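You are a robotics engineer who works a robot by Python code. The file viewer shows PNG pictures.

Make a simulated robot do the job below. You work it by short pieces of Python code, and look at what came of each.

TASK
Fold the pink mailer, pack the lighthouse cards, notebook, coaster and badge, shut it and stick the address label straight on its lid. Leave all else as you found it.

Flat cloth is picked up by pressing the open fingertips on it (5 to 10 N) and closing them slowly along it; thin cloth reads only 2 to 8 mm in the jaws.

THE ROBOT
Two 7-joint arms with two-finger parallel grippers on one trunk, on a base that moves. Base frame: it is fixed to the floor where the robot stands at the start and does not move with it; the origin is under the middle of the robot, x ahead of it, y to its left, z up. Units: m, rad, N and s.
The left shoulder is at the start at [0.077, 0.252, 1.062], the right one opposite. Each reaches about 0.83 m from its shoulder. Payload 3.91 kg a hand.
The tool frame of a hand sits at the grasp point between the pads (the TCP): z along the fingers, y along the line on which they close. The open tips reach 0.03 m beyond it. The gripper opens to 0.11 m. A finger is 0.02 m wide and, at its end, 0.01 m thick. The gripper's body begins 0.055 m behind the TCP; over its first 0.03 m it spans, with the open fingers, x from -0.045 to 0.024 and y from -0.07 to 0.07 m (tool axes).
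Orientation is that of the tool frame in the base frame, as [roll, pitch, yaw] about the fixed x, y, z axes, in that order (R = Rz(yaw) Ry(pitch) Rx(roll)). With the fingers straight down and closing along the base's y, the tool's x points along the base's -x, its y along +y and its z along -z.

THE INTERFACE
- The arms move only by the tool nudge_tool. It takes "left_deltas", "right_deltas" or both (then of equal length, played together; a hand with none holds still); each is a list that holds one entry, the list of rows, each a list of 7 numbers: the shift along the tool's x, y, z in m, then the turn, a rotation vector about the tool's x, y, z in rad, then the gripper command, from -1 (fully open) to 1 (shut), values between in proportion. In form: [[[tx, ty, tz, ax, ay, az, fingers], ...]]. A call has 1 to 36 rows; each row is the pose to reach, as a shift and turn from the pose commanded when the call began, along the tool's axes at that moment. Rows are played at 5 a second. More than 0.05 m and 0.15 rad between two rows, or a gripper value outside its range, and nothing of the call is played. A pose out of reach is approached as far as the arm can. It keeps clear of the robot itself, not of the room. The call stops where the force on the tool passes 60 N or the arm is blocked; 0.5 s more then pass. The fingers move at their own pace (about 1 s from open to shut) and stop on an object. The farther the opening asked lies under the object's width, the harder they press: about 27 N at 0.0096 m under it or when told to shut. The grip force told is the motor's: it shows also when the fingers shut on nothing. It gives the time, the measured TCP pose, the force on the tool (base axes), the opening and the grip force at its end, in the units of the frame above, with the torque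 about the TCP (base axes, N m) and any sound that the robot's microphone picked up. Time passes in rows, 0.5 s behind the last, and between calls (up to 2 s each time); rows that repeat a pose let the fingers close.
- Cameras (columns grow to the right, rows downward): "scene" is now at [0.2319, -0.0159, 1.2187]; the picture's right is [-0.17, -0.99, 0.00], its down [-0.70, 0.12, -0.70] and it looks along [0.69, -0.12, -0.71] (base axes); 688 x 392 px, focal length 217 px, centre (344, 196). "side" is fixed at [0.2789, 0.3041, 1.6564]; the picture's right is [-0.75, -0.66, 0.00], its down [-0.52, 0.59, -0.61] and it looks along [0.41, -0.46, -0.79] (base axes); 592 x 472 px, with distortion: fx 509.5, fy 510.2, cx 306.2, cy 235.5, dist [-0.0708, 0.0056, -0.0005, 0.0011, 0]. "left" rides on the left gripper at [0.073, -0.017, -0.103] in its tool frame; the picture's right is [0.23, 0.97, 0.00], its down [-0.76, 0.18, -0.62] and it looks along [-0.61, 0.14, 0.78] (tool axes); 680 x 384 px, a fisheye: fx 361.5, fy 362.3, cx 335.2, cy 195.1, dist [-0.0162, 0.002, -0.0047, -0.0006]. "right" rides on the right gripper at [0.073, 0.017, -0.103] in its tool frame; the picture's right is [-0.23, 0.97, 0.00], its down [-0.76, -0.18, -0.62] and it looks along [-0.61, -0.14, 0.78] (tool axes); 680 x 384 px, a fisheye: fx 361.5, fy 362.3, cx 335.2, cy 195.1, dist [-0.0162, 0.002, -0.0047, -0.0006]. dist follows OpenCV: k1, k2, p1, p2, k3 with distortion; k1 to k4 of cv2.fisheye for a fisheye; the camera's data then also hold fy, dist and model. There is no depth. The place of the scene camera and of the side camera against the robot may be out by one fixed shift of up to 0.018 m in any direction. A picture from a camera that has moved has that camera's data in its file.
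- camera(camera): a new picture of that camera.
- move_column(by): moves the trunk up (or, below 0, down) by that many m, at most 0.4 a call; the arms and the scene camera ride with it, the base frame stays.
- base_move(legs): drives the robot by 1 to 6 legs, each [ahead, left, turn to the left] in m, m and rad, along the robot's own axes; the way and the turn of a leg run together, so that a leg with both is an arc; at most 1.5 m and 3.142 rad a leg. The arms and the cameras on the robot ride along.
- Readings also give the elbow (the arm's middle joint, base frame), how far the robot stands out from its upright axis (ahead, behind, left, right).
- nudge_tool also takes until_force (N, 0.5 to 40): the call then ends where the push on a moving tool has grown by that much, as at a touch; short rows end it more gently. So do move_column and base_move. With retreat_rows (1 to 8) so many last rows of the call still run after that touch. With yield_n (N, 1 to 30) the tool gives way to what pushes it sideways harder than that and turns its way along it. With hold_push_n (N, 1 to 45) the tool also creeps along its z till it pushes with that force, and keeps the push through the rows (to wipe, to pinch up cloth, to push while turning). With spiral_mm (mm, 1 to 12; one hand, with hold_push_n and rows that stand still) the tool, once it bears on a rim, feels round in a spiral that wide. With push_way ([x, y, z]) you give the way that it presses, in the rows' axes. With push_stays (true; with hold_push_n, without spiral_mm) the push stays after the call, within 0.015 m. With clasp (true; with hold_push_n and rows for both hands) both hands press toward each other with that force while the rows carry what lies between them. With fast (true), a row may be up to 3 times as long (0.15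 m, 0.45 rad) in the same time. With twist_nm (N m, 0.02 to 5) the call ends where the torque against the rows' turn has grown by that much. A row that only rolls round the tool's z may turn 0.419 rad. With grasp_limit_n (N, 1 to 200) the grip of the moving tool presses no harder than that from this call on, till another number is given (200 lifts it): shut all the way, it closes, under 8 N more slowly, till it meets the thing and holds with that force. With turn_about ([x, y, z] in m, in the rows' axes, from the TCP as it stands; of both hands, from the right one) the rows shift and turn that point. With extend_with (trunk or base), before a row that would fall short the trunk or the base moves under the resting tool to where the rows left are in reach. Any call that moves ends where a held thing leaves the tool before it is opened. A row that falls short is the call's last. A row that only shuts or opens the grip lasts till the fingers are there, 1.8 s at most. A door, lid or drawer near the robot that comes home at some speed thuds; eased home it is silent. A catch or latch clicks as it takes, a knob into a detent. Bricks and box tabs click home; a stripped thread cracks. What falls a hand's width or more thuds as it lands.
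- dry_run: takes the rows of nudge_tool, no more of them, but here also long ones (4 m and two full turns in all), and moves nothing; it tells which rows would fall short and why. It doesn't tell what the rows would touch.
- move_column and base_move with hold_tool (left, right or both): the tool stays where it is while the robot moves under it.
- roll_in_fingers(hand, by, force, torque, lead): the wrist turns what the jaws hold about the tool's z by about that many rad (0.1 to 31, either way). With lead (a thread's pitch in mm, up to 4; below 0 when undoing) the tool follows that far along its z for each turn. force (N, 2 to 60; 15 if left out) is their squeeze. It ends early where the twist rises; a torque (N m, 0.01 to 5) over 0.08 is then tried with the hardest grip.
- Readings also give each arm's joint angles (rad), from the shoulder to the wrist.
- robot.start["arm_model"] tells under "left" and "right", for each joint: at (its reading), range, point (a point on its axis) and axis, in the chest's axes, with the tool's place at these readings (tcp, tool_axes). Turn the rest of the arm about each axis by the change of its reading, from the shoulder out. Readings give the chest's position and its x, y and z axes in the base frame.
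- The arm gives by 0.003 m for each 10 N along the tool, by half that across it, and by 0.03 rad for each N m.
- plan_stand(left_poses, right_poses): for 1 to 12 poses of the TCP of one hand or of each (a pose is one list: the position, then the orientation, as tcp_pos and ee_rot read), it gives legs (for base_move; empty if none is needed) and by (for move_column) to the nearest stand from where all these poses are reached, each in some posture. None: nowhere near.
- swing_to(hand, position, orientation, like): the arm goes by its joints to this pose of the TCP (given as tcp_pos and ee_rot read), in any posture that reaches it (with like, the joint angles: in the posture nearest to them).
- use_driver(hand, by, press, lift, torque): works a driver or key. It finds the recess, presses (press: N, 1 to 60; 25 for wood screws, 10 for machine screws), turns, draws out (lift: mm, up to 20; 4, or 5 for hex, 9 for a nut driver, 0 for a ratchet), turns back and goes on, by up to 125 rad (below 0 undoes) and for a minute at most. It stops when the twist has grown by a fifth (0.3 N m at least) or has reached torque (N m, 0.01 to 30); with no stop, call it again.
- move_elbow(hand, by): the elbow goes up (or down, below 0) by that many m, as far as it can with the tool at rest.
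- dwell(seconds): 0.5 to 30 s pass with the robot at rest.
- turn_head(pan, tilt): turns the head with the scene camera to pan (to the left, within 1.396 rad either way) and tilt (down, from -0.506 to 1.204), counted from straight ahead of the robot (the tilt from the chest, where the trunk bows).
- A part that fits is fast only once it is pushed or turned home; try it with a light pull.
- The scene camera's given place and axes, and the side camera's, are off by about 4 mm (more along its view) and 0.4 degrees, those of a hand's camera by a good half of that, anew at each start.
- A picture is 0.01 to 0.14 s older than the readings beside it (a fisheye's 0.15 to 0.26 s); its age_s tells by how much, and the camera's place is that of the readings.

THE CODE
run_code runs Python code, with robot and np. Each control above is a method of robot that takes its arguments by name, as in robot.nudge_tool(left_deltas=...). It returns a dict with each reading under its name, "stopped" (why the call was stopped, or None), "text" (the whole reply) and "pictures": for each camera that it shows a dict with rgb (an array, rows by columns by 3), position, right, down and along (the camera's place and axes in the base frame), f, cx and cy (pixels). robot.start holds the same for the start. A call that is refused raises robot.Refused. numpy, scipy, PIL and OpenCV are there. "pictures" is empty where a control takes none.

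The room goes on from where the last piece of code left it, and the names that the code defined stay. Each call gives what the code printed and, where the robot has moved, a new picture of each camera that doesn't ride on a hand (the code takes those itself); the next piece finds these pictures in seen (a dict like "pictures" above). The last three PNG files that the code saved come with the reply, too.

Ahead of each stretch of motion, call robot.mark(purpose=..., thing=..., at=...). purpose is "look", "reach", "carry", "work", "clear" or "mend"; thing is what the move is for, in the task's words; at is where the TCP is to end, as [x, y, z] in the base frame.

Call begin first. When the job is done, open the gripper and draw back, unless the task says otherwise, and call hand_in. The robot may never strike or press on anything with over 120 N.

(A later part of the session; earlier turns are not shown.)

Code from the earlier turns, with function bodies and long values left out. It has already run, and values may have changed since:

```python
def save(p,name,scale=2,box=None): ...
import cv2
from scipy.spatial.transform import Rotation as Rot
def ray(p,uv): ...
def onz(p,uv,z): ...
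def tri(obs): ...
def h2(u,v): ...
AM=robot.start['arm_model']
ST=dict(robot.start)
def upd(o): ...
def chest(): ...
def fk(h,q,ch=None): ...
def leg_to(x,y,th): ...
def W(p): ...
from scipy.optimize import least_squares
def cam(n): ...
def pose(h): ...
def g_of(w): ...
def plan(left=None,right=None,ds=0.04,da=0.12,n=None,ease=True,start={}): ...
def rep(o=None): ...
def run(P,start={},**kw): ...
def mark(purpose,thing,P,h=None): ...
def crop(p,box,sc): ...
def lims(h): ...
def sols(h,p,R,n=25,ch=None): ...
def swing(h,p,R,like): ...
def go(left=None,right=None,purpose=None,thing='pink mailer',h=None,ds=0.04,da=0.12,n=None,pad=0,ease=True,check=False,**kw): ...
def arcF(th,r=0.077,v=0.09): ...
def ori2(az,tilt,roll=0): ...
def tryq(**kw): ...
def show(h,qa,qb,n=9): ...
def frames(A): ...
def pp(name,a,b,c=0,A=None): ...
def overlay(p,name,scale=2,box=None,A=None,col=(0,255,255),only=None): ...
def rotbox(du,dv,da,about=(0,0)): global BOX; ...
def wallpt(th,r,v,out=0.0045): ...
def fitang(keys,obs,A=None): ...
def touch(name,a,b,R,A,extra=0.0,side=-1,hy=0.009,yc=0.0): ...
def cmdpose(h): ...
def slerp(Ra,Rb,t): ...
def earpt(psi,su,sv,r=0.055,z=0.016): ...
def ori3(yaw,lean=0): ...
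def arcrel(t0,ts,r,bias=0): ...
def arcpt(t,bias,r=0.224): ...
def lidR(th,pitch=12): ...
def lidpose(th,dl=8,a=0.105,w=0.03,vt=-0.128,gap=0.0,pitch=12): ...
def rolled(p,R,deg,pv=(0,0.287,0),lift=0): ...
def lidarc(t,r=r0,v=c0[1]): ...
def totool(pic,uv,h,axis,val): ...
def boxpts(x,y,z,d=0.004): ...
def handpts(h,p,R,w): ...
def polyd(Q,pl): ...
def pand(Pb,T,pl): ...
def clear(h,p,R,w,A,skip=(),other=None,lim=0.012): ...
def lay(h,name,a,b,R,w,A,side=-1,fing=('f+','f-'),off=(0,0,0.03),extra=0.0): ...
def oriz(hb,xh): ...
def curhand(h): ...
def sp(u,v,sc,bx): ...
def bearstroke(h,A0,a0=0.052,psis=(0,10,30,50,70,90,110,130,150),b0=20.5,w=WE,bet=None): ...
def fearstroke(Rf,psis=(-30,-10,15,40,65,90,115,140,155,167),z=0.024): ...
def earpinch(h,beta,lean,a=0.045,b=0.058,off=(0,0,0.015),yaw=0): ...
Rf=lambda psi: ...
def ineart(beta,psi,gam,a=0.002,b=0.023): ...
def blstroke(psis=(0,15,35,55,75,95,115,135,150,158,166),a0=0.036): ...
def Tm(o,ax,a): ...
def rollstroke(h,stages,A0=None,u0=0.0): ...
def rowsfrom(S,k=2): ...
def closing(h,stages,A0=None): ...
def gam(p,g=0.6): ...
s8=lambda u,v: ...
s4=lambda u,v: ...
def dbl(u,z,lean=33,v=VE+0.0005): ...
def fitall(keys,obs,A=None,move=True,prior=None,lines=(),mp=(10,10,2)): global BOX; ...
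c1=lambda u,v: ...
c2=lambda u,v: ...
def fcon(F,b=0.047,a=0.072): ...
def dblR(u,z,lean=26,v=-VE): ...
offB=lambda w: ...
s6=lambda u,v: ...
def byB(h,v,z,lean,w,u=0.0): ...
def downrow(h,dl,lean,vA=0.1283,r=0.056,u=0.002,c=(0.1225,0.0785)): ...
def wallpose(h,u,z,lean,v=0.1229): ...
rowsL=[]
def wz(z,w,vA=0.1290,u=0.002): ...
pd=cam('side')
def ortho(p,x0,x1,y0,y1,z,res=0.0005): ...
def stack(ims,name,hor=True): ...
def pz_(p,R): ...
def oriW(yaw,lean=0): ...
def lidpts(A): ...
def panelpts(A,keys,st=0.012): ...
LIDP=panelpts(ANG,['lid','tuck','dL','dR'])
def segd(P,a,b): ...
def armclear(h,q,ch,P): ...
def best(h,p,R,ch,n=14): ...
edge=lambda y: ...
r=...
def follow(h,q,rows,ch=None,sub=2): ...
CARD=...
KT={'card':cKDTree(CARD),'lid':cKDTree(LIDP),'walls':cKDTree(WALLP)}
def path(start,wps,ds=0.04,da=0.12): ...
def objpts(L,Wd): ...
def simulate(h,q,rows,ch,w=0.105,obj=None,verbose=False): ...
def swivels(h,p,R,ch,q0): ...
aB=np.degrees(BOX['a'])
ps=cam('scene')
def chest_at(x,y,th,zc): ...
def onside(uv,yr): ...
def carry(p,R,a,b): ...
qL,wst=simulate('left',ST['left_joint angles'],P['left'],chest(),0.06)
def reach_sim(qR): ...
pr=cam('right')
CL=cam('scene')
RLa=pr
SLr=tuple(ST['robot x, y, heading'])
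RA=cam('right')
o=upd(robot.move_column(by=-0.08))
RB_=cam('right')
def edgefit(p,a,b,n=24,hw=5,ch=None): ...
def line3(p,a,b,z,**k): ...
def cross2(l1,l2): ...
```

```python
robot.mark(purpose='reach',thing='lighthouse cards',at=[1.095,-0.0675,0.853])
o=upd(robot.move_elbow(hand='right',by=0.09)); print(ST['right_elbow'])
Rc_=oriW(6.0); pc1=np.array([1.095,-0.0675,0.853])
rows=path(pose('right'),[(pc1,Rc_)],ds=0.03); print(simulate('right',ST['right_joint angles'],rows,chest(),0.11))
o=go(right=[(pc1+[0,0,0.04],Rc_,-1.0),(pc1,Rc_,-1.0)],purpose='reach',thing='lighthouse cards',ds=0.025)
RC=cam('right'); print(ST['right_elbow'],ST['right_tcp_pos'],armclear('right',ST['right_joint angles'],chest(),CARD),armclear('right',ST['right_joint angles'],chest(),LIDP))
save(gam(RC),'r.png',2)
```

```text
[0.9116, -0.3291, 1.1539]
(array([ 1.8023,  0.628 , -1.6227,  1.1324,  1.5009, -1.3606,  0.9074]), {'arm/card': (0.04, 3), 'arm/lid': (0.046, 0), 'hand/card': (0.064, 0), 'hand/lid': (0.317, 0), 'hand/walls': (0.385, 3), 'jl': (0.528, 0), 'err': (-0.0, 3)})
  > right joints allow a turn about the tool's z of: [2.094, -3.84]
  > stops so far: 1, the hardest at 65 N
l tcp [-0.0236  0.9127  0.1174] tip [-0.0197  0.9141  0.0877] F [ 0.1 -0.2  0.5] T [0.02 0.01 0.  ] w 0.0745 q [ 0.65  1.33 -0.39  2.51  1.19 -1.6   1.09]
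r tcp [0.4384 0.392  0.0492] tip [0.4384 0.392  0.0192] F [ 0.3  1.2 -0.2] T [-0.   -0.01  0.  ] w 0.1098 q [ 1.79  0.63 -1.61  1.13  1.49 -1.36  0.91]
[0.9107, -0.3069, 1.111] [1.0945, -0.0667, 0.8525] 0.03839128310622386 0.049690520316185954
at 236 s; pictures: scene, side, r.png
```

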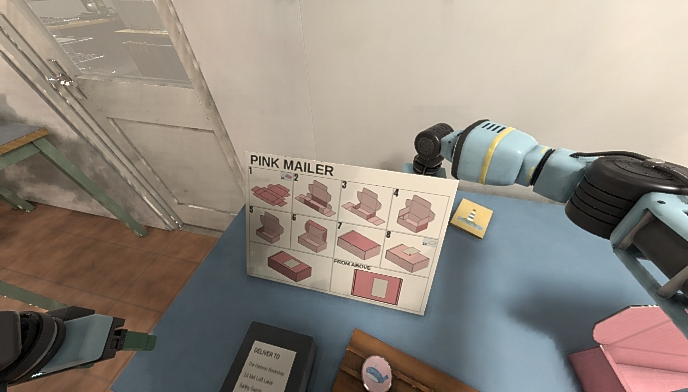

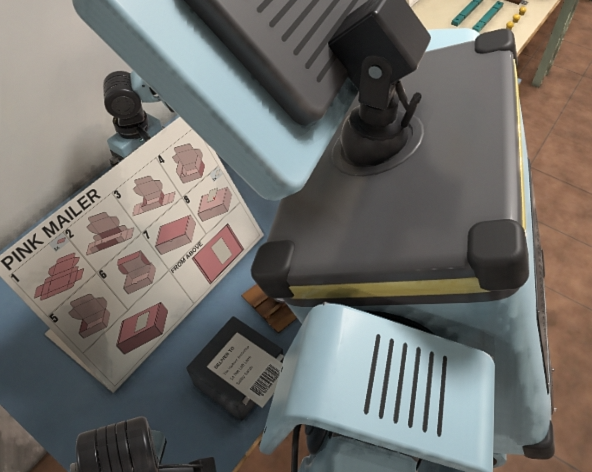

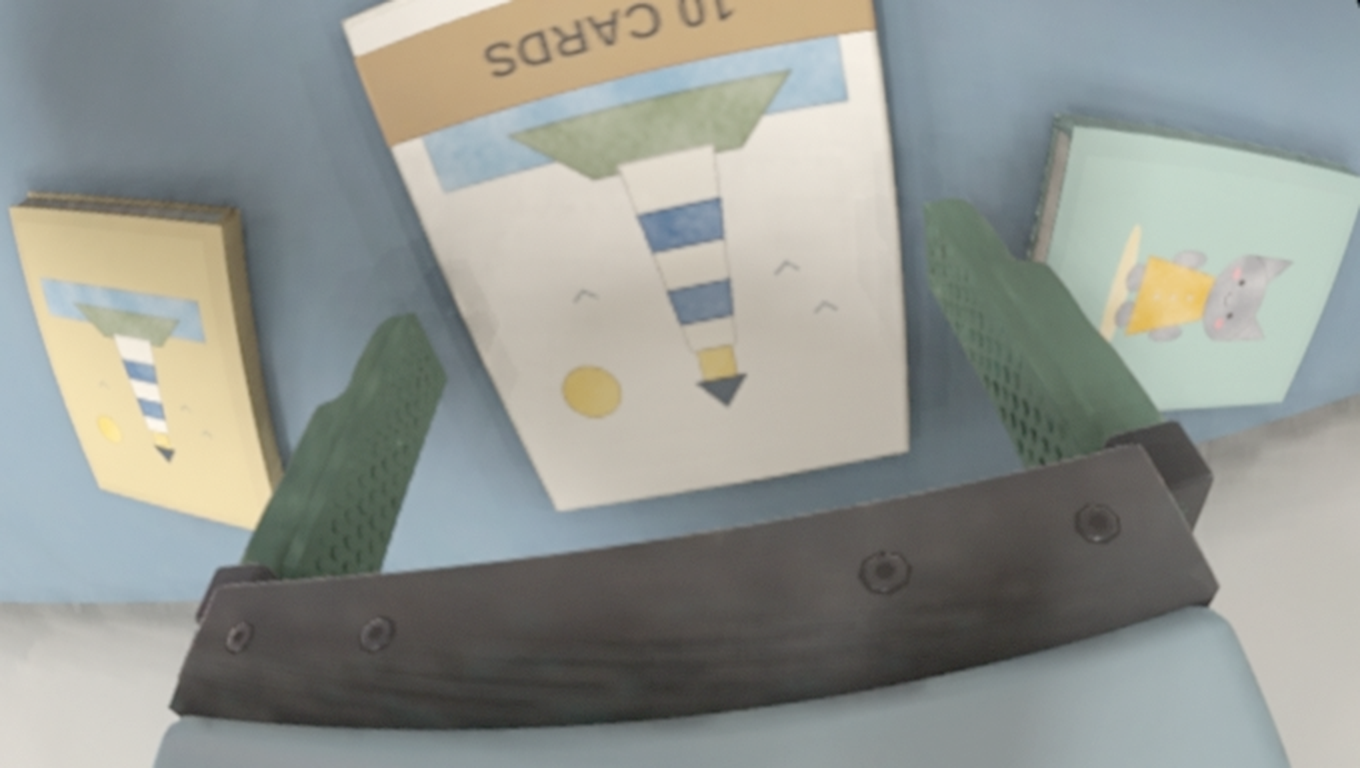

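```python
p,R=pose('right')
def tool(X): return R.inv().apply(np.atleast_2d(X)-p)
for z in (0.810,0.813,0.816):
    L=[line3(RC,h2(*a),h2(*b),z,ch=[1,0,0],hw=4) for a,b in [((394,152),(559,510)),((876,35),(909,450)),((559,510),(909,450))]]
    A_,B_=cross2(L[0],L[2]),cross2(L[1],L[2]); print(z,A_.round(4),B_.round(4),round(np.linalg.norm(A_-B_),4),[round(np.degrees(np.arctan2(l[1][1],l[1][0])),1) for l in L])
    print('   tool',tool([[*L[0][0],z],[*L[1][0],z]]).round(4).tolist(), onz(RC,h2(341,24),z).round(4))
# fingertips' inner corners, on the plane tool z=0.03
for uv in [(415,314),(447,379),(924,203),(930,285)]:
    d=R.inv().apply(ray(RC,h2(*uv))[0]); c=tool(RC['position'])[0]; print(uv,(c+d*(0.03-c[2])/d[2]).round(4))
print(R.inv().apply([0,0,-1]))
print(tri([(RC,h2(559,510)),(RA,h2(614,243)),(RB_,h2(596,335))]),tri([(RC,h2(909,450)),(RA,h2(826,204)),(RB_,h2(859,287))]))
```

```text
0.81 [ 1.1725 -0.11  ] [ 1.1616 -0.0056] 0.1049 [np.float64(6.0), np.float64(5.9), np.float64(95.9)]
   tool [[-0.0094, -0.0511, 0.0425], [-0.0083, 0.0538, 0.0425]] [[ 1.0262 -0.1256  0.81  ]]
0.813 [ 1.1693 -0.1088] [ 1.1586 -0.0067] 0.1027 [np.float64(6.0), np.float64(5.9), np.float64(95.9)]
   tool [[-0.0077, -0.0497, 0.0395], [-0.0066, 0.0531, 0.0395]] [[ 1.0261 -0.1241  0.813 ]]
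0.816 [ 1.1661 -0.1077] [ 1.1556 -0.0077] 0.1005 [np.float64(6.0), np.float64(5.9), np.float64(95.9)]
   tool [[-0.0059, -0.0482, 0.0365], [-0.0048, 0.0523, 0.0365]] [[ 1.0259 -0.1227  0.816 ]]
(415, 314) [ 0.0082 -0.0561  0.03  ]
(447, 379) [-0.0108 -0.0562  0.03  ]
(924, 203) [0.0093 0.0571 0.03  ]
(930, 285) [-0.0108  0.0574  0.03  ]
[ 0.     -0.0006  1.    ]
(array([ 1.1808, -0.1122,  0.8028]), [0.0006, 0.0019, 0.0022]) (array([ 1.1704, -0.0015,  0.8011]), [0.0006, 0.0012, 0.0007])
at 236 s; pictures: none, as the robot has not moved
```

```python
pg=p+R.apply([-0.002,0.0006,0]); pg[2]=0.825
o=go(right=[(pg,R,-1.0)],purpose='reach',thing='lighthouse cards',ds=0.004,ease=False,until_force=4)
print(ST['right_tcp_pos'],ST['right_wrist_torque'])
RD=cam('right'); save(gam(RD),'r.png',2)
```

```text
STOPPED: stopped in row 7 (right hand): the force on the tool changed by as much as was asked; the commanded pose now lies on the row's line, as far along as the tool got
  > right joints allow a turn about the tool's z of: [2.094, -3.84]
  > stops so far: 1, the hardest at 65 N
  > stopped in row 7 (right hand): the force on the tool changed by as much as was asked; the commanded pose now lies on the row's line, as far along as the tool got
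l tcp [-0.0238  0.9128  0.1173] tip [-0.0199  0.9142  0.0876] F [ 0.  -0.8  0.1] T [ 0.    0.   -0.02] w 0.0745 q [ 0.65  1.33 -0.39  2.51  1.19 -1.6   1.09]
r tcp [0.4382 0.3922 0.0266] tip [ 0.4382  0.3922 -0.0034] F [-1.  -0.1  0.4] T [ 0.02  0.03 -0.01] w 0.1098 q [ 1.75  0.61 -1.61  1.09  1.47 -1.33  0.89]
[1.0942, -0.0666, 0.8299] [0.01, 0.03, -0.01]
at 238 s; pictures: scene, side, r.png
```

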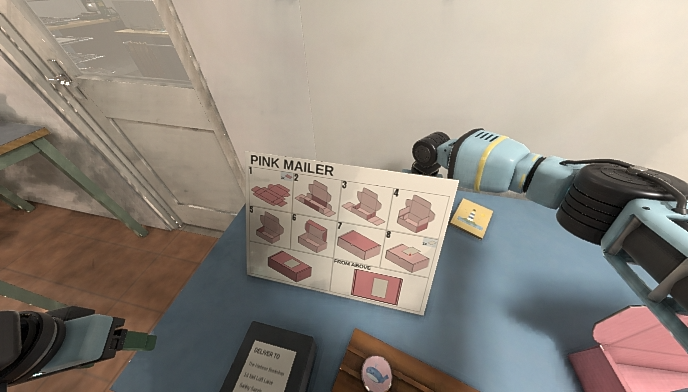

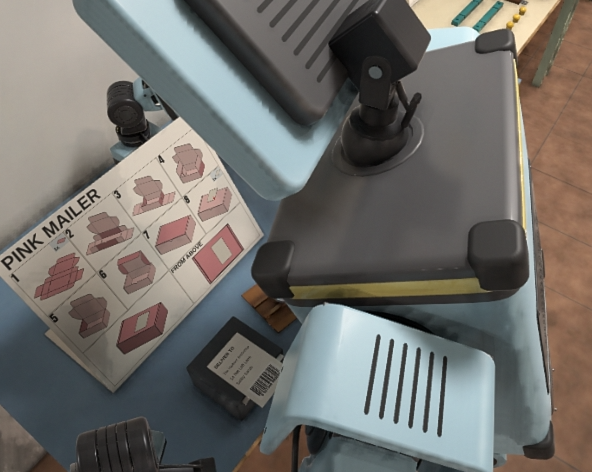

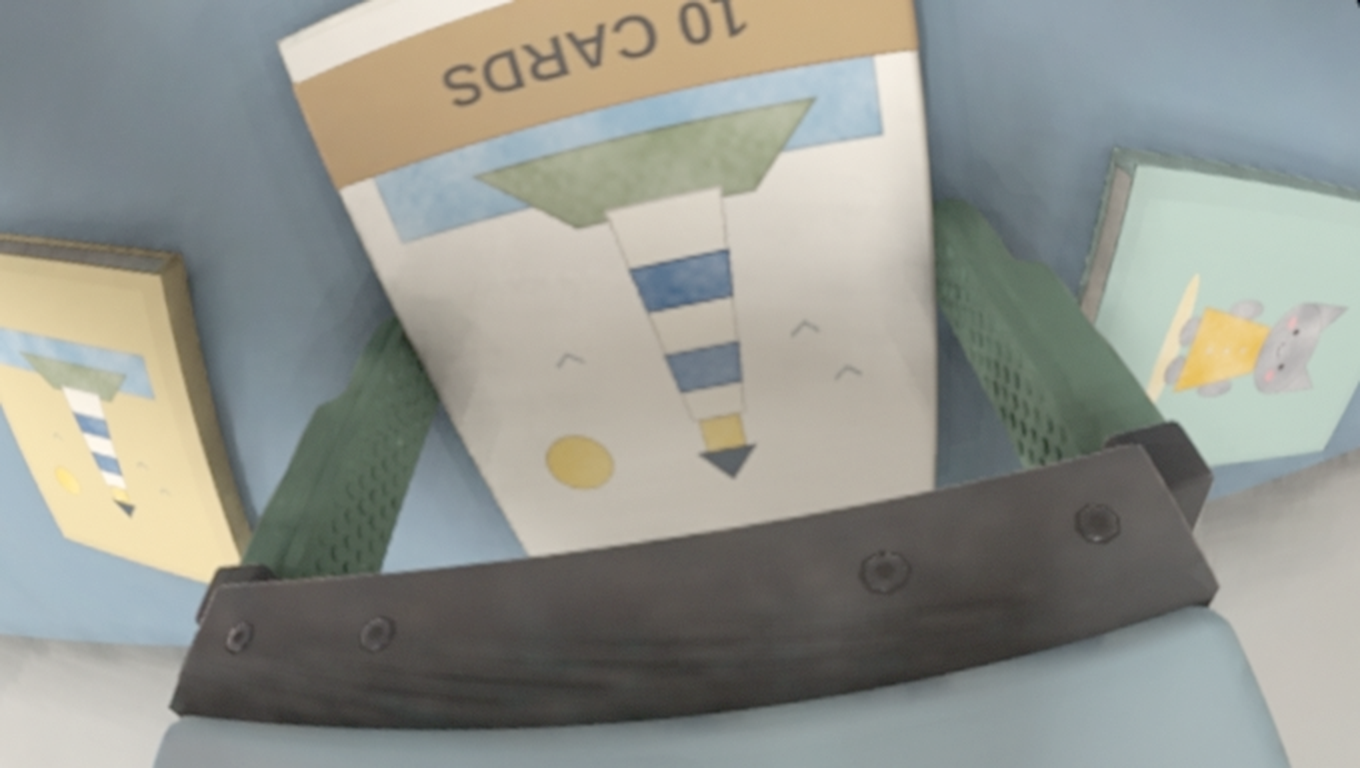

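```python
p,R=pose('right'); pg=p+[0,0,0.0006]
P={'right':[(pg,R,1.0),(pg,R,1.0),(pg+[0,0,0.01],R,1.0),(pg+[0,0,0.035],R,1.0),(pg+[0,-0.008,0.065],R,1.0)]}
mark('carry','lighthouse cards',P,'right'); o=run(P,{'right':(p,R)})
print(o['right_gripper_force'],o['right_contact_force'])
RE_=cam('right'); save(gam(RE_),'r.png',2)
oc=objpts(0.15,0.107); p,R=pose('right')
pbox=W([0.003,0,0.034]); Rbox=oriW(aB-90)
for name,wp in {
 'A':[([1.06,-0.17,1.02],oriW(4,8)),([1.01,-0.30,1.14],oriW(-10,22)),([0.94,-0.44,1.205],oriW(-30,28)),([0.83,-0.55,1.205],oriW(-52,24)),([0.75,-0.56,1.14],oriW(-68,12)),(pbox+[-0.008,-0.01,0.2],oriW(-76,4)),(pbox+[0,0,0.09],Rbox)],
 'B':[([1.07,-0.17,1.03],oriW(4,8)),([1.02,-0.32,1.16],oriW(-10,24)),([0.94,-0.47,1.205],oriW(-30,28)),([0.82,-0.58,1.205],oriW(-52,24)),([0.745,-0.585,1.14],oriW(-68,14)),(pbox+[-0.004,-0.025,0.2],oriW(-76,5)),(pbox+[0,0,0.09],Rbox)]}.items():
    rows=path((p,R),wp); print(name,len(rows),simulate('right',ST['right_joint angles'],rows,chest(),0.107,oc))
```

```text
> right joints allow a turn about the tool's z of: [2.094, -3.84]
  > stops so far: 1, the hardest at 65 N
l tcp [-0.0237  0.9129  0.1172] tip [-0.0198  0.9143  0.0875] F [ 0.5 -0.   0.3] T [-0.01  0.    0.03] w 0.0745 q [ 0.65  1.33 -0.39  2.51  1.19 -1.6   1.09]
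r tcp [0.4368 0.3809 0.0921] tip [0.4368 0.381  0.0621] F [-0.2  0.6 -0.4] T [0.   0.02 0.  ] w 0.107 q [ 1.83  0.68 -1.56  1.2   1.49 -1.45  0.92]
26.7 [-0.3, 0.5, -0.4]
A 25 (array([ 1.7806,  2.5352, -1.724 ,  2.3443,  1.503 , -1.2589,  1.6694]), {'arm/card': (0.067, 0), 'arm/lid': (-0.0, 2), 'hand/card': (0.031, 2), 'hand/lid': (0.022, 24), 'hand/walls': (0.028, 24), 'jl': (0.02, 10), 'err': (-0.006, 23)})
B 26 (array([ 1.7464,  2.5309, -1.7191,  2.3443,  1.5124, -1.2286,  1.6714]), {'arm/card': (0.069, 0), 'arm/lid': (0.003, 2), 'hand/card': (0.04, 2), 'hand/lid': (0.022, 25), 'hand/walls': (0.028, 25), 'jl': (0.02, 11), 'err': (-0.005, 24)})
at 240 s; pictures: scene, side, r.png
```

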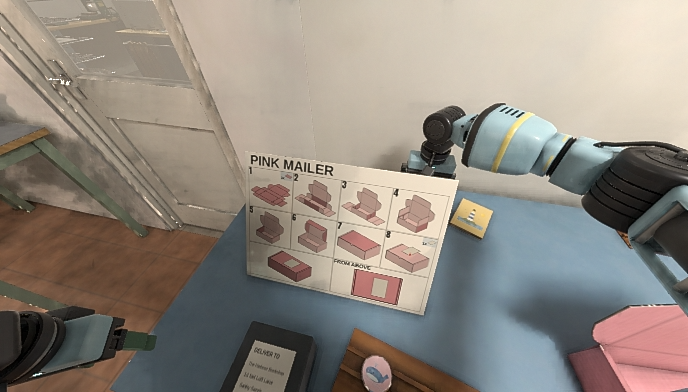

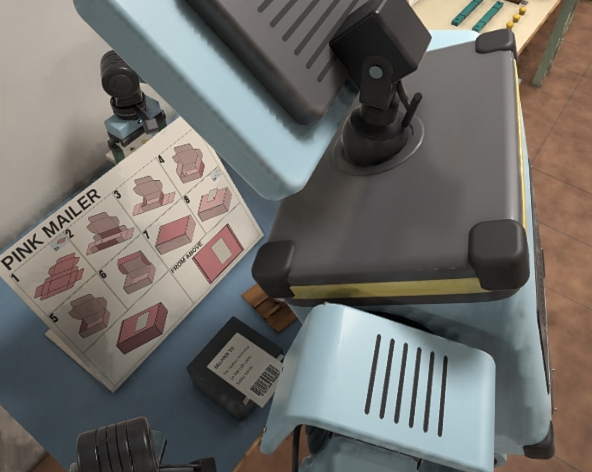

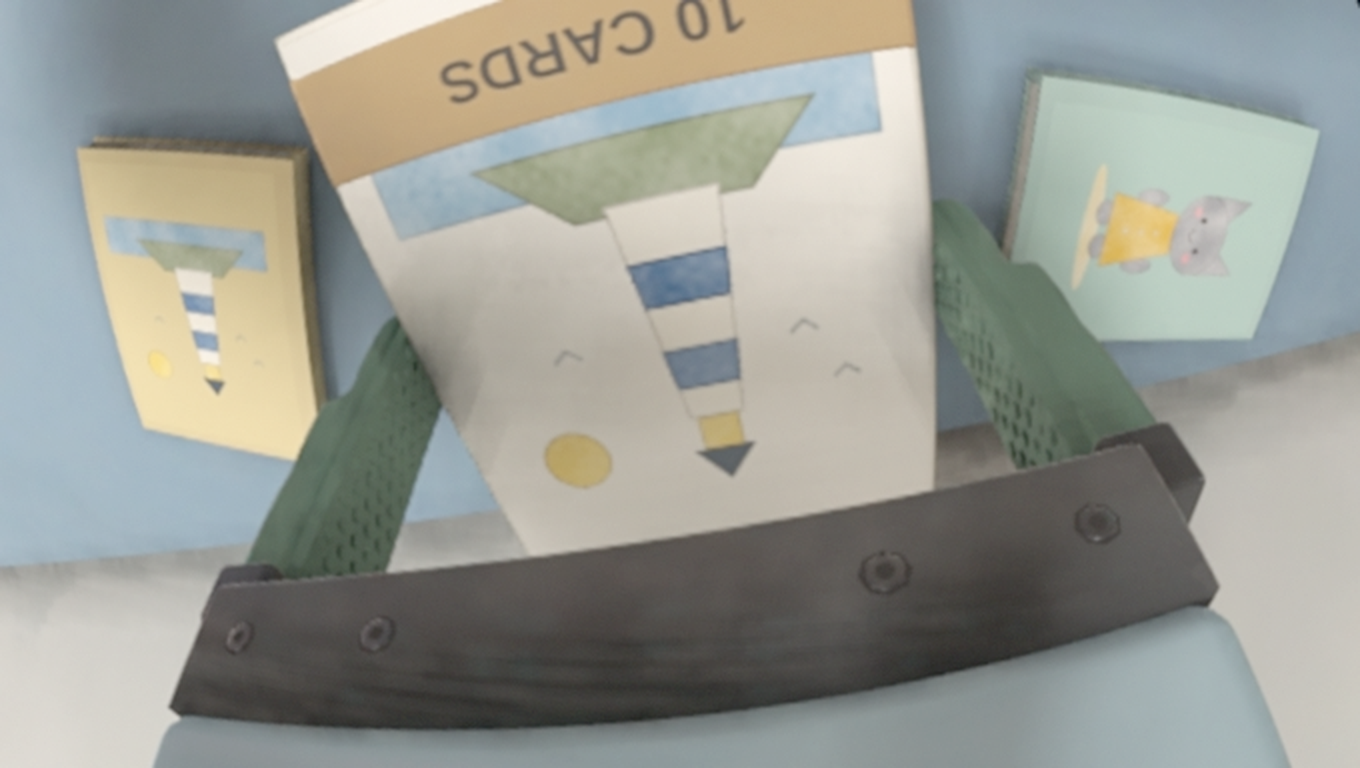

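```python
def ikfast(h,p,Rm,q,ch,it=3):
    m=AM[h]; lo,hi=lims(h).T; c,Rc=ch
    for _ in range(it+1):
        Rj=np.eye(3); t=np.zeros(3); pts=[]; ax=[]
        for i in range(7):
            pi=np.array(m['point'][i]); a=np.array(m['axis'][i]); a=a/np.linalg.norm(a); pts.append(c+Rc@(Rj@pi+t)); ax.append(Rc@Rj@a)
            Ri=cv2.Rodrigues(a*(q[i]-m['at'][i]))[0]; t=Rj@(pi-Ri@pi)+t; Rj=Rj@Ri
        pt=c+Rc@(Rj@np.array(m['tcp'])+t); Rt=Rc@Rj@np.array(m['tool_axes']).T; pts=np.array(pts); ax=np.array(ax)
        if _==it: break
        e=np.r_[p-pt,cv2.Rodrigues(Rm@Rt.T)[0].ravel()]; J=np.vstack([np.cross(ax,pt-pts).T,ax.T])
        q=q+J.T@np.linalg.solve(J@J.T+1e-5*np.eye(6),e)
    return q,pts,np.linalg.norm(p-pt)
def capd(J,p,z,P):
    m=J[3]+(J[5]-J[3])*0.7
    return min(segd(P,J[1],J[3])-0.06,segd(P,J[3],m)-0.062,segd(P,m,J[5])-0.05,segd(P,J[5],p-z*0.12)-0.052)
def toolpts(h,w):
    H=handpts(h,np.zeros(3),Rot.identity(),w); X=W(np.vstack([v[::9] for v in H.values()])); return X
def spline(start,wps,k=5):
    "smooth path through (p,yaw,lean) rows"
    from scipy.interpolate import PchipInterpolator,CubicSpline
    X=np.array([start]+list(wps),float); s=np.r_[0,np.cumsum(np.linalg.norm(np.diff(X*[1,1,1,0.003,0.003],axis=0),axis=1)+1e-4)]
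    Y=PchipInterpolator(s,X)(np.linspace(0,s[-1],k*len(wps)+1)[1:]); return [(y[:3],oriW(y[3],y[4])) for y in Y]
WALLX=lambda X:1.212-0.116*(X[:,1]+0.05)-X[:,0]
def quick(h,q,rows,ch,TP,verbose=False):
    q=np.array(q,float); lo,hi=lims(h).T; M=[]
    for p,R in rows:
        Rm=R.as_matrix(); q,J,e=ikfast(h,p,Rm,q,ch,2); H=p+TP@Rm.T
        M.append([capd(J,p,Rm[:,2],CARD),capd(J,p,Rm[:,2],LIDP),KT['card'].query(H)[0].min(),KT['lid'].query(H)[0].min(),KT['walls'].query(H)[0].min(),WALLX(H).min(),np.min(np.minimum(q-lo,hi-q)),e])
        if verbose: print(p.round(3),J[3].round(2),q.round(2),np.round(M[-1],3))
    return q,np.array(M)
def optpath(h,q,start,wps,fixed_end,ch,TP,want=(0.05,0.05,0.045,0.04,0.03,0.025,0.12),nf=40):
    x0=np.array(wps,float).ravel(); sc=np.tile([0.1,0.1,0.1,30,30],len(wps))
    def f(x):
        Wp=(x0+x*sc).reshape(-1,5); rows=spline(start,list(Wp)+list(fixed_end),3); _,M=quick(h,q,rows,ch,TP)
        X=np.vstack([start,Wp,fixed_end])*[1,1,1,0.003,0.003]
        return np.r_[(np.clip(np.array(want)-M[:,:7],0,None)*[1,1,1,1,1,1,0.15]).ravel()*100,M[:,7]*200,np.diff(X,axis=0).ravel()*1.5,np.diff(X,2,axis=0).ravel()*2,x*0.05]
    s=least_squares(f,np.zeros(len(x0)),diff_step=None,x_scale=1,max_nfev=nf,jac=lambda x:(lambda f0:np.array([(f(x+d)-f0)/0.02 for d in np.eye(len(x))*0.02]).T)(f(x)))
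    return (x0+s.x*sc).reshape(-1,5)
import time; t0=time.time()
TPc=np.vstack([toolpts('right',0.107),oc]); stt=[*p,6.0,0]
wp0=[[1.10,-0.10,1.02,4,8],[1.06,-0.25,1.15,-10,22],[0.95,-0.45,1.205,-30,28],[0.82,-0.57,1.205,-52,24],[0.745,-0.575,1.12,-68,12]]
end=[[*(pbox+[0,0,0.10]),aB-90,0]]
Wp=optpath('right',ST['right_joint angles'],stt,wp0,end,chest(),TPc,nf=12); print(Wp.round(3),time.time()-t0)
_=quick('right',ST['right_joint angles'],spline(stt,list(Wp)+end+[[*pbox,aB-90,0]],4),chest(),TPc,True)
```

```text
[[  1.1    -0.083   1.047  12.525   2.935]
 [  1.022  -0.228   1.195  20.522  18.064]
 [  0.864  -0.476   1.226  48.824  46.291]
 [  0.782  -0.52    1.133 -13.675  24.138]
 [  0.758  -0.657   1.024 -95.042  24.577]] 21.4576416015625
[ 1.099 -0.079  0.954] [ 0.91 -0.33  1.15] [ 1.93  0.69 -1.53  1.22  1.52 -1.55  0.88] [0.076 0.047 0.07  0.307 0.348 0.039 0.458 0.   ]
[ 1.1   -0.08   1.008] [ 0.91 -0.33  1.17] [ 2.01  0.7  -1.51  1.24  1.54 -1.63  0.84] [0.103 0.053 0.079 0.303 0.358 0.035 0.378 0.   ]
[ 1.1   -0.083  1.054] [ 0.91 -0.33  1.19] [ 2.08  0.71 -1.49  1.25  1.56 -1.69  0.81] [0.13  0.061 0.098 0.301 0.371 0.033 0.316 0.   ]
[ 1.091 -0.103  1.098] [ 0.9  -0.36  1.21] [ 2.16  0.78 -1.47  1.34  1.57 -1.74  0.8 ] [0.159 0.058 0.079 0.288 0.372 0.043 0.263 0.   ]
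[ 1.071 -0.139  1.141] [ 0.89 -0.4   1.22] [ 2.23  0.9  -1.44  1.5   1.58 -1.79  0.81] [0.177 0.05  0.066 0.265 0.362 0.064 0.215 0.   ]
[ 1.047 -0.184  1.175] [ 0.87 -0.44  1.23] [ 2.29  1.04 -1.39  1.66  1.6  -1.83  0.8 ] [0.202 0.045 0.081 0.232 0.349 0.091 0.177 0.   ]
[ 1.023 -0.226  1.195] [ 0.84 -0.48  1.22] [ 2.34  1.19 -1.35  1.81  1.61 -1.84  0.75] [0.227 0.047 0.115 0.193 0.335 0.118 0.164 0.   ]
[ 0.999 -0.268  1.204] [ 0.81 -0.53  1.21] [ 2.36  1.35 -1.31  1.94  1.63 -1.82  0.66] [0.252 0.043 0.151 0.159 0.32  0.144 0.188 0.   ]
[ 0.972 -0.317  1.211] [ 0.76 -0.57  1.19] [ 2.39  1.55 -1.25  2.05  1.69 -1.77  0.48] [0.29  0.062 0.187 0.124 0.302 0.175 0.241 0.   ]
[ 0.943 -0.368  1.218] [ 0.71 -0.6   1.16] [ 2.44  1.76 -1.2   2.09  1.78 -1.71  0.24] [0.335 0.091 0.231 0.083 0.284 0.21  0.298 0.   ]
[ 0.914 -0.415  1.222] [ 0.66 -0.61  1.13] [ 2.49  1.93 -1.18  2.07  1.9  -1.7   0.  ] [0.335 0.115 0.278 0.047 0.275 0.246 0.31  0.   ]
[ 0.887 -0.453  1.225] [ 0.63 -0.62  1.11] [ 2.55  2.04 -1.15  2.02  1.99 -1.74 -0.18] [0.335 0.132 0.315 0.037 0.271 0.28  0.265 0.   ]
[ 0.863 -0.476  1.226] [ 0.61 -0.61  1.1 ] [ 2.58  2.1  -1.11  2.    2.04 -1.81 -0.25] [0.335 0.146 0.339 0.038 0.271 0.307 0.201 0.   ]
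[ 0.841 -0.489  1.217] [ 0.59 -0.61  1.09] [ 2.56  2.16 -1.06  2.06  2.01 -1.86 -0.17] [0.335 0.154 0.345 0.031 0.264 0.329 0.15  0.   ]
[ 0.819 -0.497  1.195] [ 0.56 -0.61  1.09] [ 2.49  2.24 -1.    2.19  1.92 -1.9   0.03] [0.335 0.151 0.342 0.045 0.248 0.352 0.111 0.   ]
[ 0.799 -0.505  1.167] [ 0.53 -0.61  1.1 ] [ 2.4   2.32 -0.99  2.31  1.82 -1.93  0.31] [0.335 0.14  0.35  0.041 0.229 0.381 0.08  0.   ]
[ 0.786 -0.515  1.141] [ 0.51 -0.61  1.1 ] [ 2.33  2.39 -1.02  2.4   1.73 -1.94  0.58] [0.335 0.125 0.364 0.017 0.206 0.388 0.07  0.   ]
[ 0.778 -0.531  1.12 ] [ 0.49 -0.6   1.1 ] [ 2.3   2.45 -1.08  2.44  1.61 -1.92  0.79] [0.335 0.113 0.377 0.003 0.187 0.392 0.073 0.   ]
[ 0.773 -0.559  1.102] [ 0.47 -0.6   1.11] [ 2.26  2.5  -1.16  2.44  1.47 -1.92  1.03] [0.335 0.1   0.388 0.003 0.166 0.404 0.069 0.   ]
[ 0.768 -0.592  1.083] [ 0.47 -0.6   1.12] [ 2.23  2.51 -1.25  2.38  1.33 -1.94  1.27] [0.335 0.086 0.399 0.023 0.148 0.426 0.054 0.   ]
[ 0.765 -0.625  1.065] [ 0.47 -0.6   1.12] [ 2.2   2.5  -1.33  2.3   1.22 -1.96  1.48] [0.335 0.072 0.407 0.038 0.13  0.446 0.046 0.   ]
[ 0.761 -0.648  1.045] [ 0.47 -0.6   1.12] [ 2.2   2.5  -1.41  2.22  1.15 -1.97  1.63] [0.335 0.062 0.423 0.039 0.11  0.446 0.041 0.   ]
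[ 0.758 -0.657  1.023] [ 0.47 -0.6   1.11] [ 2.22  2.51 -1.49  2.2   1.1  -1.94  1.69] [0.335 0.057 0.429 0.039 0.09  0.448 0.053 0.   ]
[ 0.754 -0.628  1.   ] [ 0.46 -0.59  1.09] [ 2.26  2.56 -1.54  2.26  1.17 -1.91  1.67] [0.335 0.059 0.405 0.038 0.074 0.452 0.01  0.   ]
[ 0.75  -0.574  0.974] [ 0.45 -0.58  1.07] [ 2.33  2.59 -1.61  2.33  1.32 -1.89  1.63] [ 0.335  0.057  0.369  0.03   0.062  0.453 -0.026  0.   ]
[ 0.748 -0.54   0.943] [ 0.45 -0.58  1.06] [ 2.38  2.62 -1.72  2.35  1.36 -1.84  1.59] [ 0.335  0.051  0.336  0.022  0.039  0.45  -0.052  0.   ]
[ 0.748 -0.539  0.897] [ 0.44 -0.57  1.04] [ 2.4   2.65 -1.88  2.32  1.23 -1.74  1.56] [ 0.335  0.045  0.331  0.019  0.02   0.45  -0.088  0.   ]
[ 0.748 -0.539  0.837] [ 0.44 -0.56  1.03] [ 2.44  2.69 -2.07  2.25  1.08 -1.62  1.52] [ 0.335  0.039  0.324  0.016  0.014  0.45  -0.119  0.   ]
at 240 s; pictures: none, as the robot has not moved
```

```python
pn=np.array([1.109,-0.241,0.831]); yawN=-18.0; pco=np.array([1.195,-0.697,0.84]); yawC=6.0
def scan(h,p,R,stand,q0,zc=1.176):
    ch=chest_at(*stand,zc); sh=fk(h,np.zeros(7),ch)[2][1]; Q=swivels(h,p,R,ch,q0)
    print(h,stand,'sh',sh.round(2),'d',round(np.linalg.norm(p-R.apply([0,0,0.19])-sh),3))
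    for q in Q[6:26:4]:
        print('    el',fk(h,q,ch)[2][3].round(2),q.round(2),round(armclear(h,q,ch,CARD),3),round(armclear(h,q,ch,LIDP),3))
qL0=[1.5,0.3,-1.2,1.1,1.2,-1.5,0.8]
for s,ln in [((0.50,-0.60,0.116),0),((0.44,-0.62,-0.2),0),((0.45,-0.60,0.116),18)]: scan('left',pn,oriW(yawN,ln),s,qL0)
for s,ln in [((0.51,-0.60,0.116),10),((0.49,-0.60,0.25),8),((0.45,-0.60,0.45),5),((0.45,-0.60,0.116),30)]: scan('right',pco,oriW(yawC,ln),s,qL0)
```

```text
left (0.5, -0.6, 0.116) sh [ 0.52 -0.34  1.17] d 0.612
    el [ 0.8  -0.25  1.01] [ 1.38  0.22 -0.42  0.81  0.47 -1.7  -0.3 ] 0.069 0.029
    el [ 0.8  -0.22  1.03] [ 1.48  0.35 -0.82  0.81  0.85 -1.6  -0.16] 0.049 0.06
    el [ 0.81 -0.2   1.07] [ 1.65  0.44 -1.35  0.81  1.3  -1.43 -0.07] 0.037 0.09
    el [ 0.82 -0.19  1.11] [ 1.82  0.44 -1.78  0.81  1.65 -1.27 -0.05] 0.038 0.106
    el [ 0.83 -0.21  1.14] [ 1.96  0.38 -2.19  0.81  2.02 -1.12 -0.1 ] 0.05 0.117
left (0.44, -0.62, -0.2) sh [ 0.54 -0.38  1.17] d 0.602
    el [ 0.8  -0.25  1.  ] [ 1.24  0.59 -0.24  0.9   0.58 -1.72 -0.3 ] 0.072 0.02
    el [ 0.8  -0.22  1.03] [ 1.33  0.73 -0.65  0.9   0.94 -1.6  -0.18] 0.052 0.05
    el [ 0.81 -0.2   1.08] [ 1.54  0.84 -1.21  0.9   1.33 -1.42 -0.09] 0.041 0.08
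    el [ 0.82 -0.2   1.11] [ 1.75  0.86 -1.66  0.9   1.62 -1.27 -0.08] 0.043 0.097
    el [ 0.83 -0.21  1.14] [ 1.95  0.82 -2.11  0.9   1.93 -1.12 -0.11] 0.053 0.11
left (0.45, -0.6, 0.116) sh [ 0.47 -0.34  1.17] d 0.612
    el [ 0.75 -0.25  1.  ] [ 1.35  0.22 -0.31  0.81  0.49 -1.41 -0.36] 0.058 0.035
    el [ 0.74 -0.21  1.02] [ 1.43  0.36 -0.73  0.81  0.85 -1.3  -0.22] 0.041 0.063
    el [ 0.75 -0.19  1.06] [ 1.61  0.46 -1.27  0.81  1.28 -1.12 -0.12] 0.03 0.088
    el [ 0.76 -0.18  1.1 ] [ 1.77  0.47 -1.7   0.81  1.62 -0.97 -0.1 ] 0.03 0.1
    el [ 0.77 -0.19  1.13] [ 1.92  0.43 -2.12  0.81  1.99 -0.82 -0.14] 0.036 0.107
right (0.51, -0.6, 0.116) sh [ 0.59 -0.84  1.17] d 0.604
    el [ 0.88 -0.82  1.  ] [ 1.36  0.06 -0.45  0.88  0.34 -1.59  0.31] 0.58 0.047
    el [ 0.89 -0.85  1.02] [ 1.46  0.19 -0.84  0.88  0.72 -1.5   0.47] 0.581 0.078
    el [ 0.91 -0.87  1.07] [ 1.66  0.29 -1.36  0.88  1.16 -1.32  0.61] 0.581 0.106
    el [ 0.92 -0.87  1.11] [ 1.83  0.29 -1.78  0.88  1.51 -1.14  0.65] 0.581 0.121
    el [ 0.93 -0.86  1.15] [ 1.98  0.22 -2.18  0.88  1.88 -0.97  0.63] 0.581 0.128
right (0.49, -0.6, 0.25) sh [ 0.6  -0.83  1.17] d 0.596
    el [ 0.89 -0.82  0.99] [ 1.32  0.21 -0.39  0.95  0.39 -1.65  0.33] 0.582 0.052
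    el [ 0.9  -0.85  1.02] [ 1.43  0.36 -0.78  0.95  0.76 -1.55  0.49] 0.583 0.084
    el [ 0.92 -0.88  1.07] [ 1.63  0.46 -1.31  0.95  1.18 -1.36  0.62] 0.583 0.113
    el [ 0.93 -0.88  1.11] [ 1.82  0.47 -1.74  0.95  1.5  -1.18  0.67] 0.583 0.129
    el [ 0.94 -0.86  1.15] [ 1.99  0.41 -2.16  0.95  1.85 -1.    0.64] 0.583 0.137
right (0.45, -0.6, 0.45) sh [ 0.61 -0.8   1.17] d 0.597
    el [ 0.89 -0.81  0.99] [ 1.29  0.42 -0.28  0.95  0.47 -1.69  0.31] 0.58 0.047
    el [ 0.91 -0.84  1.02] [ 1.38  0.58 -0.68  0.95  0.83 -1.58  0.46] 0.585 0.079
    el [ 0.92 -0.86  1.07] [ 1.58  0.7  -1.22  0.95  1.23 -1.39  0.57] 0.585 0.108
    el [ 0.93 -0.86  1.11] [ 1.78  0.71 -1.67  0.95  1.53 -1.23  0.6 ] 0.585 0.124
    el [ 0.94 -0.85  1.15] [ 1.97  0.67 -2.11  0.95  1.85 -1.06  0.58] 0.585 0.134
right (0.45, -0.6, 0.116) sh [ 0.53 -0.84  1.17] d 0.607
    el [ 0.81 -0.82  0.99] [ 1.33  0.06 -0.44  0.86  0.22 -1.21  0.32] 0.569 0.026
    el [ 0.83 -0.85  1.01] [ 1.44  0.2  -0.86  0.86  0.55 -1.14  0.51] 0.569 0.05
    el [ 0.85 -0.87  1.06] [ 1.64  0.29 -1.4   0.86  0.94 -0.98  0.7 ] 0.569 0.07
    el [ 0.86 -0.87  1.11] [ 1.81  0.28 -1.84  0.86  1.26 -0.82  0.81] 0.569 0.079
    el [ 0.87 -0.85  1.14] [ 1.96  0.21 -2.26  0.86  1.61 -0.65  0.84] 0.569 0.082
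at 240 s; pictures: none, as the robot has not moved
```

```python
SW=(0.392,-0.595,0.2); S_=tuple(ST['robot x, y, heading']); zc=ST['chest position'][2]
rowsR=spline([*pose('right')[0],6.0,0],[[1.10,-0.083,1.047,8,4],[1.071,-0.139,1.141,10,12],[1.015,-0.24,1.2,10,22]],3)
q,M=quick('right',ST['right_joint angles'],rowsR,chest(),TPc); print(M.min(0).round(3),q.round(2))
pLt,RLt=carry([0.36,0.30,1.0],oriW(-5,8),(0,0,0),S_)
rowsL=path(pose('left'),[(pLt,RLt)],ds=0.012); qL,M=quick('left',ST['left_joint angles'],rowsL,chest(),toolpts('left',0.1)); print(M.min(0).round(3),qL.round(2))
for f in np.linspace(0,1,9):
    s=tuple(np.array(S_)+(np.array(SW)-S_)*f+[0.016*4*f*(1-f),0,0]); ch=chest_at(*s,zc); r=carry(*rowsR[-1],S_,s); l=carry(pLt,RLt,S_,s)
    print(round(f,2),r[0].round(2),quick('right',q,[r],ch,TPc)[1][0,:6].round(3),l[0].round(2),quick('left',qL,[l],ch,toolpts('left',0.1))[1][0,:4].round(3))
chW=chest_at(*SW,zc); r=carry(*rowsR[-1],S_,SW); y0_=10+np.degrees(SW[2]-S_[2])
wp=[[0.87,-0.87,1.12,15,14],[0.81,-0.80,1.04,45,8],[0.755,-0.66,0.985,80,2],[*(pbox+[-0.004,-0.01,0.115]),aB+88,0],[*(pbox+[0,0,0.06]),aB+90,0],[*pbox,aB+90,0]]
_=quick('right',q,spline([*r[0],y0_,22],wp,3),chW,TPc,True)
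```

```text
[0.07  0.045 0.071 0.177 0.326 0.038 0.15  0.   ] [ 2.37  1.23 -1.36  1.89  1.55 -1.86  0.95]
Traceback (most recent call last):
  File "code175", line 5, in <module>
    rowsL=path(pose('left'),[(pLt,RLt)],ds=0.012); qL,M=quick('left',ST['left_joint angles'],rowsL,chest(),toolpts('left',0.1)); print(M.min(0).round(3),qL.round(2))
                                                        ~~~~~^^^^^^^^^^^^^^^^^^^^^^^^^^^^^^^^^^^^^^^^^^^^^^^^^^^^^^^^^^^^^^^^^^
  File "code173", line 26, in quick
    for p,R in rows:
        ^^^
ValueError: too many values to unpack (expected 2)
at 240 s; pictures: none, as the robot has not moved
```

```python
_quick=quick
def quick(h,q,rows,ch,TP,verbose=False): return _quick(h,q,[r[:2] for r in rows],ch,TP,verbose)
TPl=toolpts('left',0.1)
rowsL=path(pose('left'),[(pLt,RLt)],ds=0.012); qL,M=quick('left',ST['left_joint angles'],rowsL,chest(),TPl); print(M.min(0).round(3),qL.round(2))
for f in np.linspace(0,1,9):
    s=tuple(np.array(S_)+(np.array(SW)-S_)*f+[0.016*4*f*(1-f),0,0]); ch=chest_at(*s,zc); r=carry(*rowsR[-1],S_,s); l=carry(pLt,RLt,S_,s)
    print(round(f,2),r[0].round(2),quick('right',q,[r],ch,TPc)[1][0,:6].round(3),l[0].round(2),quick('left',qL,[l],ch,TPl)[1][0,:4].round(3))
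chW=chest_at(*SW,zc); r=carry(*rowsR[-1],S_,SW); y0_=10+np.degrees(SW[2]-S_[2])
wp=[[0.87,-0.87,1.12,15,14],[0.81,-0.80,1.04,45,8],[0.755,-0.66,0.985,80,2],[*(pbox+[-0.004,-0.01,0.115]),aB+88,0],[*(pbox+[0,0,0.06]),aB+90,0],[*pbox,aB+90,0]]
_=quick('right',q,spline([*r[0],y0_,22],wp,3),chW,TPc,True)
```

```text
[0.244 0.636 0.18  0.647 0.713 0.531 0.01  0.   ] [ 1.12  1.03 -0.47  2.41  1.38 -2.    0.98]
0.0 [ 1.01 -0.24  1.2 ] [0.23  0.048 0.116 0.177 0.326 0.134] [0.59 0.34 1.  ] [0.244 0.632 0.18  0.647]
0.12 [ 1.01 -0.32  1.2 ] [0.278 0.054 0.185 0.137 0.308 0.148] [0.61 0.27 1.  ] [0.229 0.582 0.171 0.576]
0.25 [ 1.01 -0.41  1.2 ] [0.337 0.07  0.261 0.114 0.297 0.162] [0.63 0.2  1.  ] [0.22  0.527 0.165 0.505]
0.38 [ 1.   -0.49  1.2 ] [0.403 0.103 0.339 0.091 0.286 0.177] [0.64 0.13 1.  ] [0.214 0.458 0.16  0.433]
0.5 [ 0.99 -0.58  1.2 ] [0.474 0.141 0.418 0.069 0.276 0.195] [0.66 0.06 1.  ] [0.21  0.39  0.157 0.362]
0.62 [ 0.98 -0.66  1.2 ] [0.547 0.161 0.497 0.057 0.273 0.216] [ 0.67 -0.01  1.  ] [0.208 0.323 0.157 0.291]
0.75 [ 0.96 -0.74  1.2 ] [0.622 0.187 0.578 0.081 0.273 0.24 ] [ 0.68 -0.08  1.  ] [0.208 0.26  0.158 0.223]
0.88 [ 0.94 -0.82  1.2 ] [0.699 0.234 0.658 0.148 0.294 0.266] [ 0.68 -0.16  1.  ] [0.21  0.201 0.165 0.16 ]
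1.0 [ 0.92 -0.91  1.2 ] [0.771 0.294 0.739 0.198 0.333 0.296] [ 0.69 -0.23  1.  ] [0.228 0.153 0.171 0.111]
[ 0.906 -0.897  1.173] [ 0.67 -1.11  1.21] [ 2.33  1.27 -1.36  1.98  1.61 -1.81  0.9 ] [0.766 0.277 0.726 0.184 0.309 0.317 0.193 0.   ]
[ 0.889 -0.885  1.147] [ 0.66 -1.12  1.21] [ 2.29  1.3  -1.37  2.06  1.66 -1.77  0.84] [0.753 0.258 0.711 0.163 0.285 0.339 0.237 0.   ]
[ 0.872 -0.872  1.123] [ 0.66 -1.12  1.2 ] [ 2.25  1.32 -1.39  2.13  1.69 -1.73  0.77] [0.739 0.239 0.69  0.137 0.263 0.348 0.281 0.   ]
[ 0.856 -0.857  1.1  ] [ 0.66 -1.12  1.19] [ 2.21  1.33 -1.41  2.19  1.7  -1.68  0.7 ] [0.724 0.217 0.666 0.112 0.241 0.358 0.32  0.   ]
[ 0.839 -0.84   1.077] [ 0.66 -1.12  1.19] [ 2.18  1.33 -1.43  2.26  1.7  -1.64  0.63] [0.706 0.194 0.641 0.074 0.211 0.37  0.256 0.   ]
[ 0.824 -0.821  1.057] [ 0.67 -1.11  1.19] [ 2.14  1.3  -1.45  2.31  1.69 -1.6   0.57] [0.687 0.171 0.616 0.049 0.18  0.382 0.202 0.   ]
[ 0.81  -0.799  1.04 ] [ 0.69 -1.1   1.18] [ 2.11  1.25 -1.47  2.35  1.68 -1.57  0.52] [0.665 0.15  0.592 0.044 0.151 0.394 0.161 0.   ]
[ 0.796 -0.775  1.026] [ 0.71 -1.09  1.18] [ 2.09  1.17 -1.49  2.38  1.67 -1.56  0.49] [0.64  0.132 0.568 0.034 0.128 0.407 0.132 0.   ]
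[ 0.782 -0.747  1.014] [ 0.73 -1.07  1.18] [ 2.07  1.07 -1.51  2.4   1.65 -1.55  0.48] [0.612 0.115 0.542 0.015 0.11  0.421 0.116 0.   ]
[ 0.77  -0.717  1.003] [ 0.76 -1.04  1.18] [ 2.05  0.95 -1.53  2.4   1.63 -1.54  0.47] [0.581 0.096 0.517 0.024 0.096 0.434 0.118 0.   ]
[ 0.76  -0.685  0.993] [ 0.78 -1.    1.18] [ 2.03  0.82 -1.55  2.37  1.61 -1.54  0.45] [0.549 0.081 0.492 0.03  0.084 0.447 0.141 0.   ]
[ 0.754 -0.653  0.983] [ 0.8  -0.96  1.17] [ 2.01  0.7  -1.57  2.33  1.58 -1.54  0.41] [0.517 0.073 0.465 0.033 0.073 0.456 0.187 0.   ]
[ 0.749 -0.614  0.975] [ 0.82 -0.92  1.17] [ 2.    0.55 -1.59  2.25  1.57 -1.54  0.35] [0.477 0.068 0.422 0.035 0.064 0.457 0.266 0.   ]
[ 0.745 -0.575  0.966] [ 0.83 -0.87  1.17] [ 1.99  0.42 -1.6   2.15  1.55 -1.54  0.27] [0.438 0.062 0.378 0.034 0.057 0.457 0.362 0.   ]
[ 0.744 -0.55   0.954] [ 0.83 -0.85  1.16] [ 1.97  0.33 -1.62  2.08  1.53 -1.53  0.21] [0.412 0.051 0.349 0.031 0.049 0.456 0.431 0.   ]
[ 0.747 -0.541  0.919] [ 0.83 -0.84  1.14] [ 1.91  0.31 -1.68  2.03  1.45 -1.49  0.17] [0.395 0.04  0.335 0.022 0.023 0.451 0.479 0.   ]
[ 0.748 -0.539  0.877] [ 0.83 -0.83  1.12] [ 1.85  0.29 -1.74  1.99  1.36 -1.43  0.15] [0.386 0.036 0.329 0.016 0.016 0.45  0.519 0.   ]
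[ 0.748 -0.539  0.837] [ 0.82 -0.83  1.09] [ 1.79  0.28 -1.8   1.95  1.28 -1.38  0.14] [0.379 0.034 0.327 0.016 0.014 0.45  0.566 0.   ]
at 240 s; pictures: none, as the robot has not moved
```

```python
pLt,RLt=carry([0.39,0.30,0.985],oriW(-8,14),(0,0,0),S_)
st={k:cmdpose(k) for k in('left','right')}
P=plan([(pLt,RLt,g_of(0.105))],[(a,b,1.0) for a,b in rowsR],start=st,ds=0.035)
print(len(P['right']),quick('left',ST['left_joint angles'],P['left'],chest(),TPl)[1].min(0).round(3),quick('right',ST['right_joint angles'],P['right'],chest(),TPc)[1].min(0).round(3))
robot.mark(purpose='carry',thing='lighthouse cards',at=[float(x) for x in pbox])
o=run(P,st); print(ST['right_elbow'],armclear('right',ST['right_joint angles'],chest(),LIDP))
if armclear('right',ST['right_joint angles'],chest(),LIDP)>0.03 and not o['stopped']:
    o=upd(robot.base_move(legs=[leg_to(*SW)])); rep(o); print(ST['robot x, y, heading'])
ps=cam('scene'); overlay(gam(ps),'s.png',4,(200,150,500,390))
```

```text
12 [0.224 0.636 0.15  0.652 0.718 0.514 0.011 0.   ] [0.061 0.043 0.07  0.177 0.326 0.038 0.149 0.   ]
  > left joints allow a turn about the tool's z of: [3.84, -2.094]
  > right joints allow a turn about the tool's z of: [1.92, -3.84]
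  > stops so far: 1, the hardest at 65 N
l tcp [0.0541 0.8986 0.183 ] tip [0.0613 0.8997 0.1539] F [ 0.  -0.3 -0.3] T [-0.02  0.01 -0.04] w 0.1046 q [ 1.13  1.09 -0.58  2.38  1.25 -1.81  0.88]
r tcp [0.3277 0.241  0.3955] tip [0.3389 0.2407 0.3677] F [-0.   0.8  0. ] T [ 0.02 -0.   -0.01] w 0.107 q [ 2.36  1.23 -1.35  1.9   1.55 -1.86  0.96]
[0.8373, -0.4934, 1.2225] 0.04796376702241065
  > stops so far: 1, the hardest at 65 N
l tcp [0.0285 0.3108 0.1815] tip [0.0356 0.3097 0.1524] F [ 0.2 -0.6  0.4] T [-0.01  0.   -0.02] w 0.1046 q [ 1.13  1.09 -0.58  2.38  1.25 -1.81  0.88]
r tcp [ 0.0938 -0.3966  0.3956] tip [ 0.1043 -0.4003  0.3678] F [-0.2  0.2 -0.1] T [-0.04 -0.01  0.01] w 0.107 q [ 2.36  1.23 -1.35  1.9   1.55 -1.86  0.96]
[0.3819, -0.5912, 0.196]
at 248 s; pictures: scene, side, s.png
```

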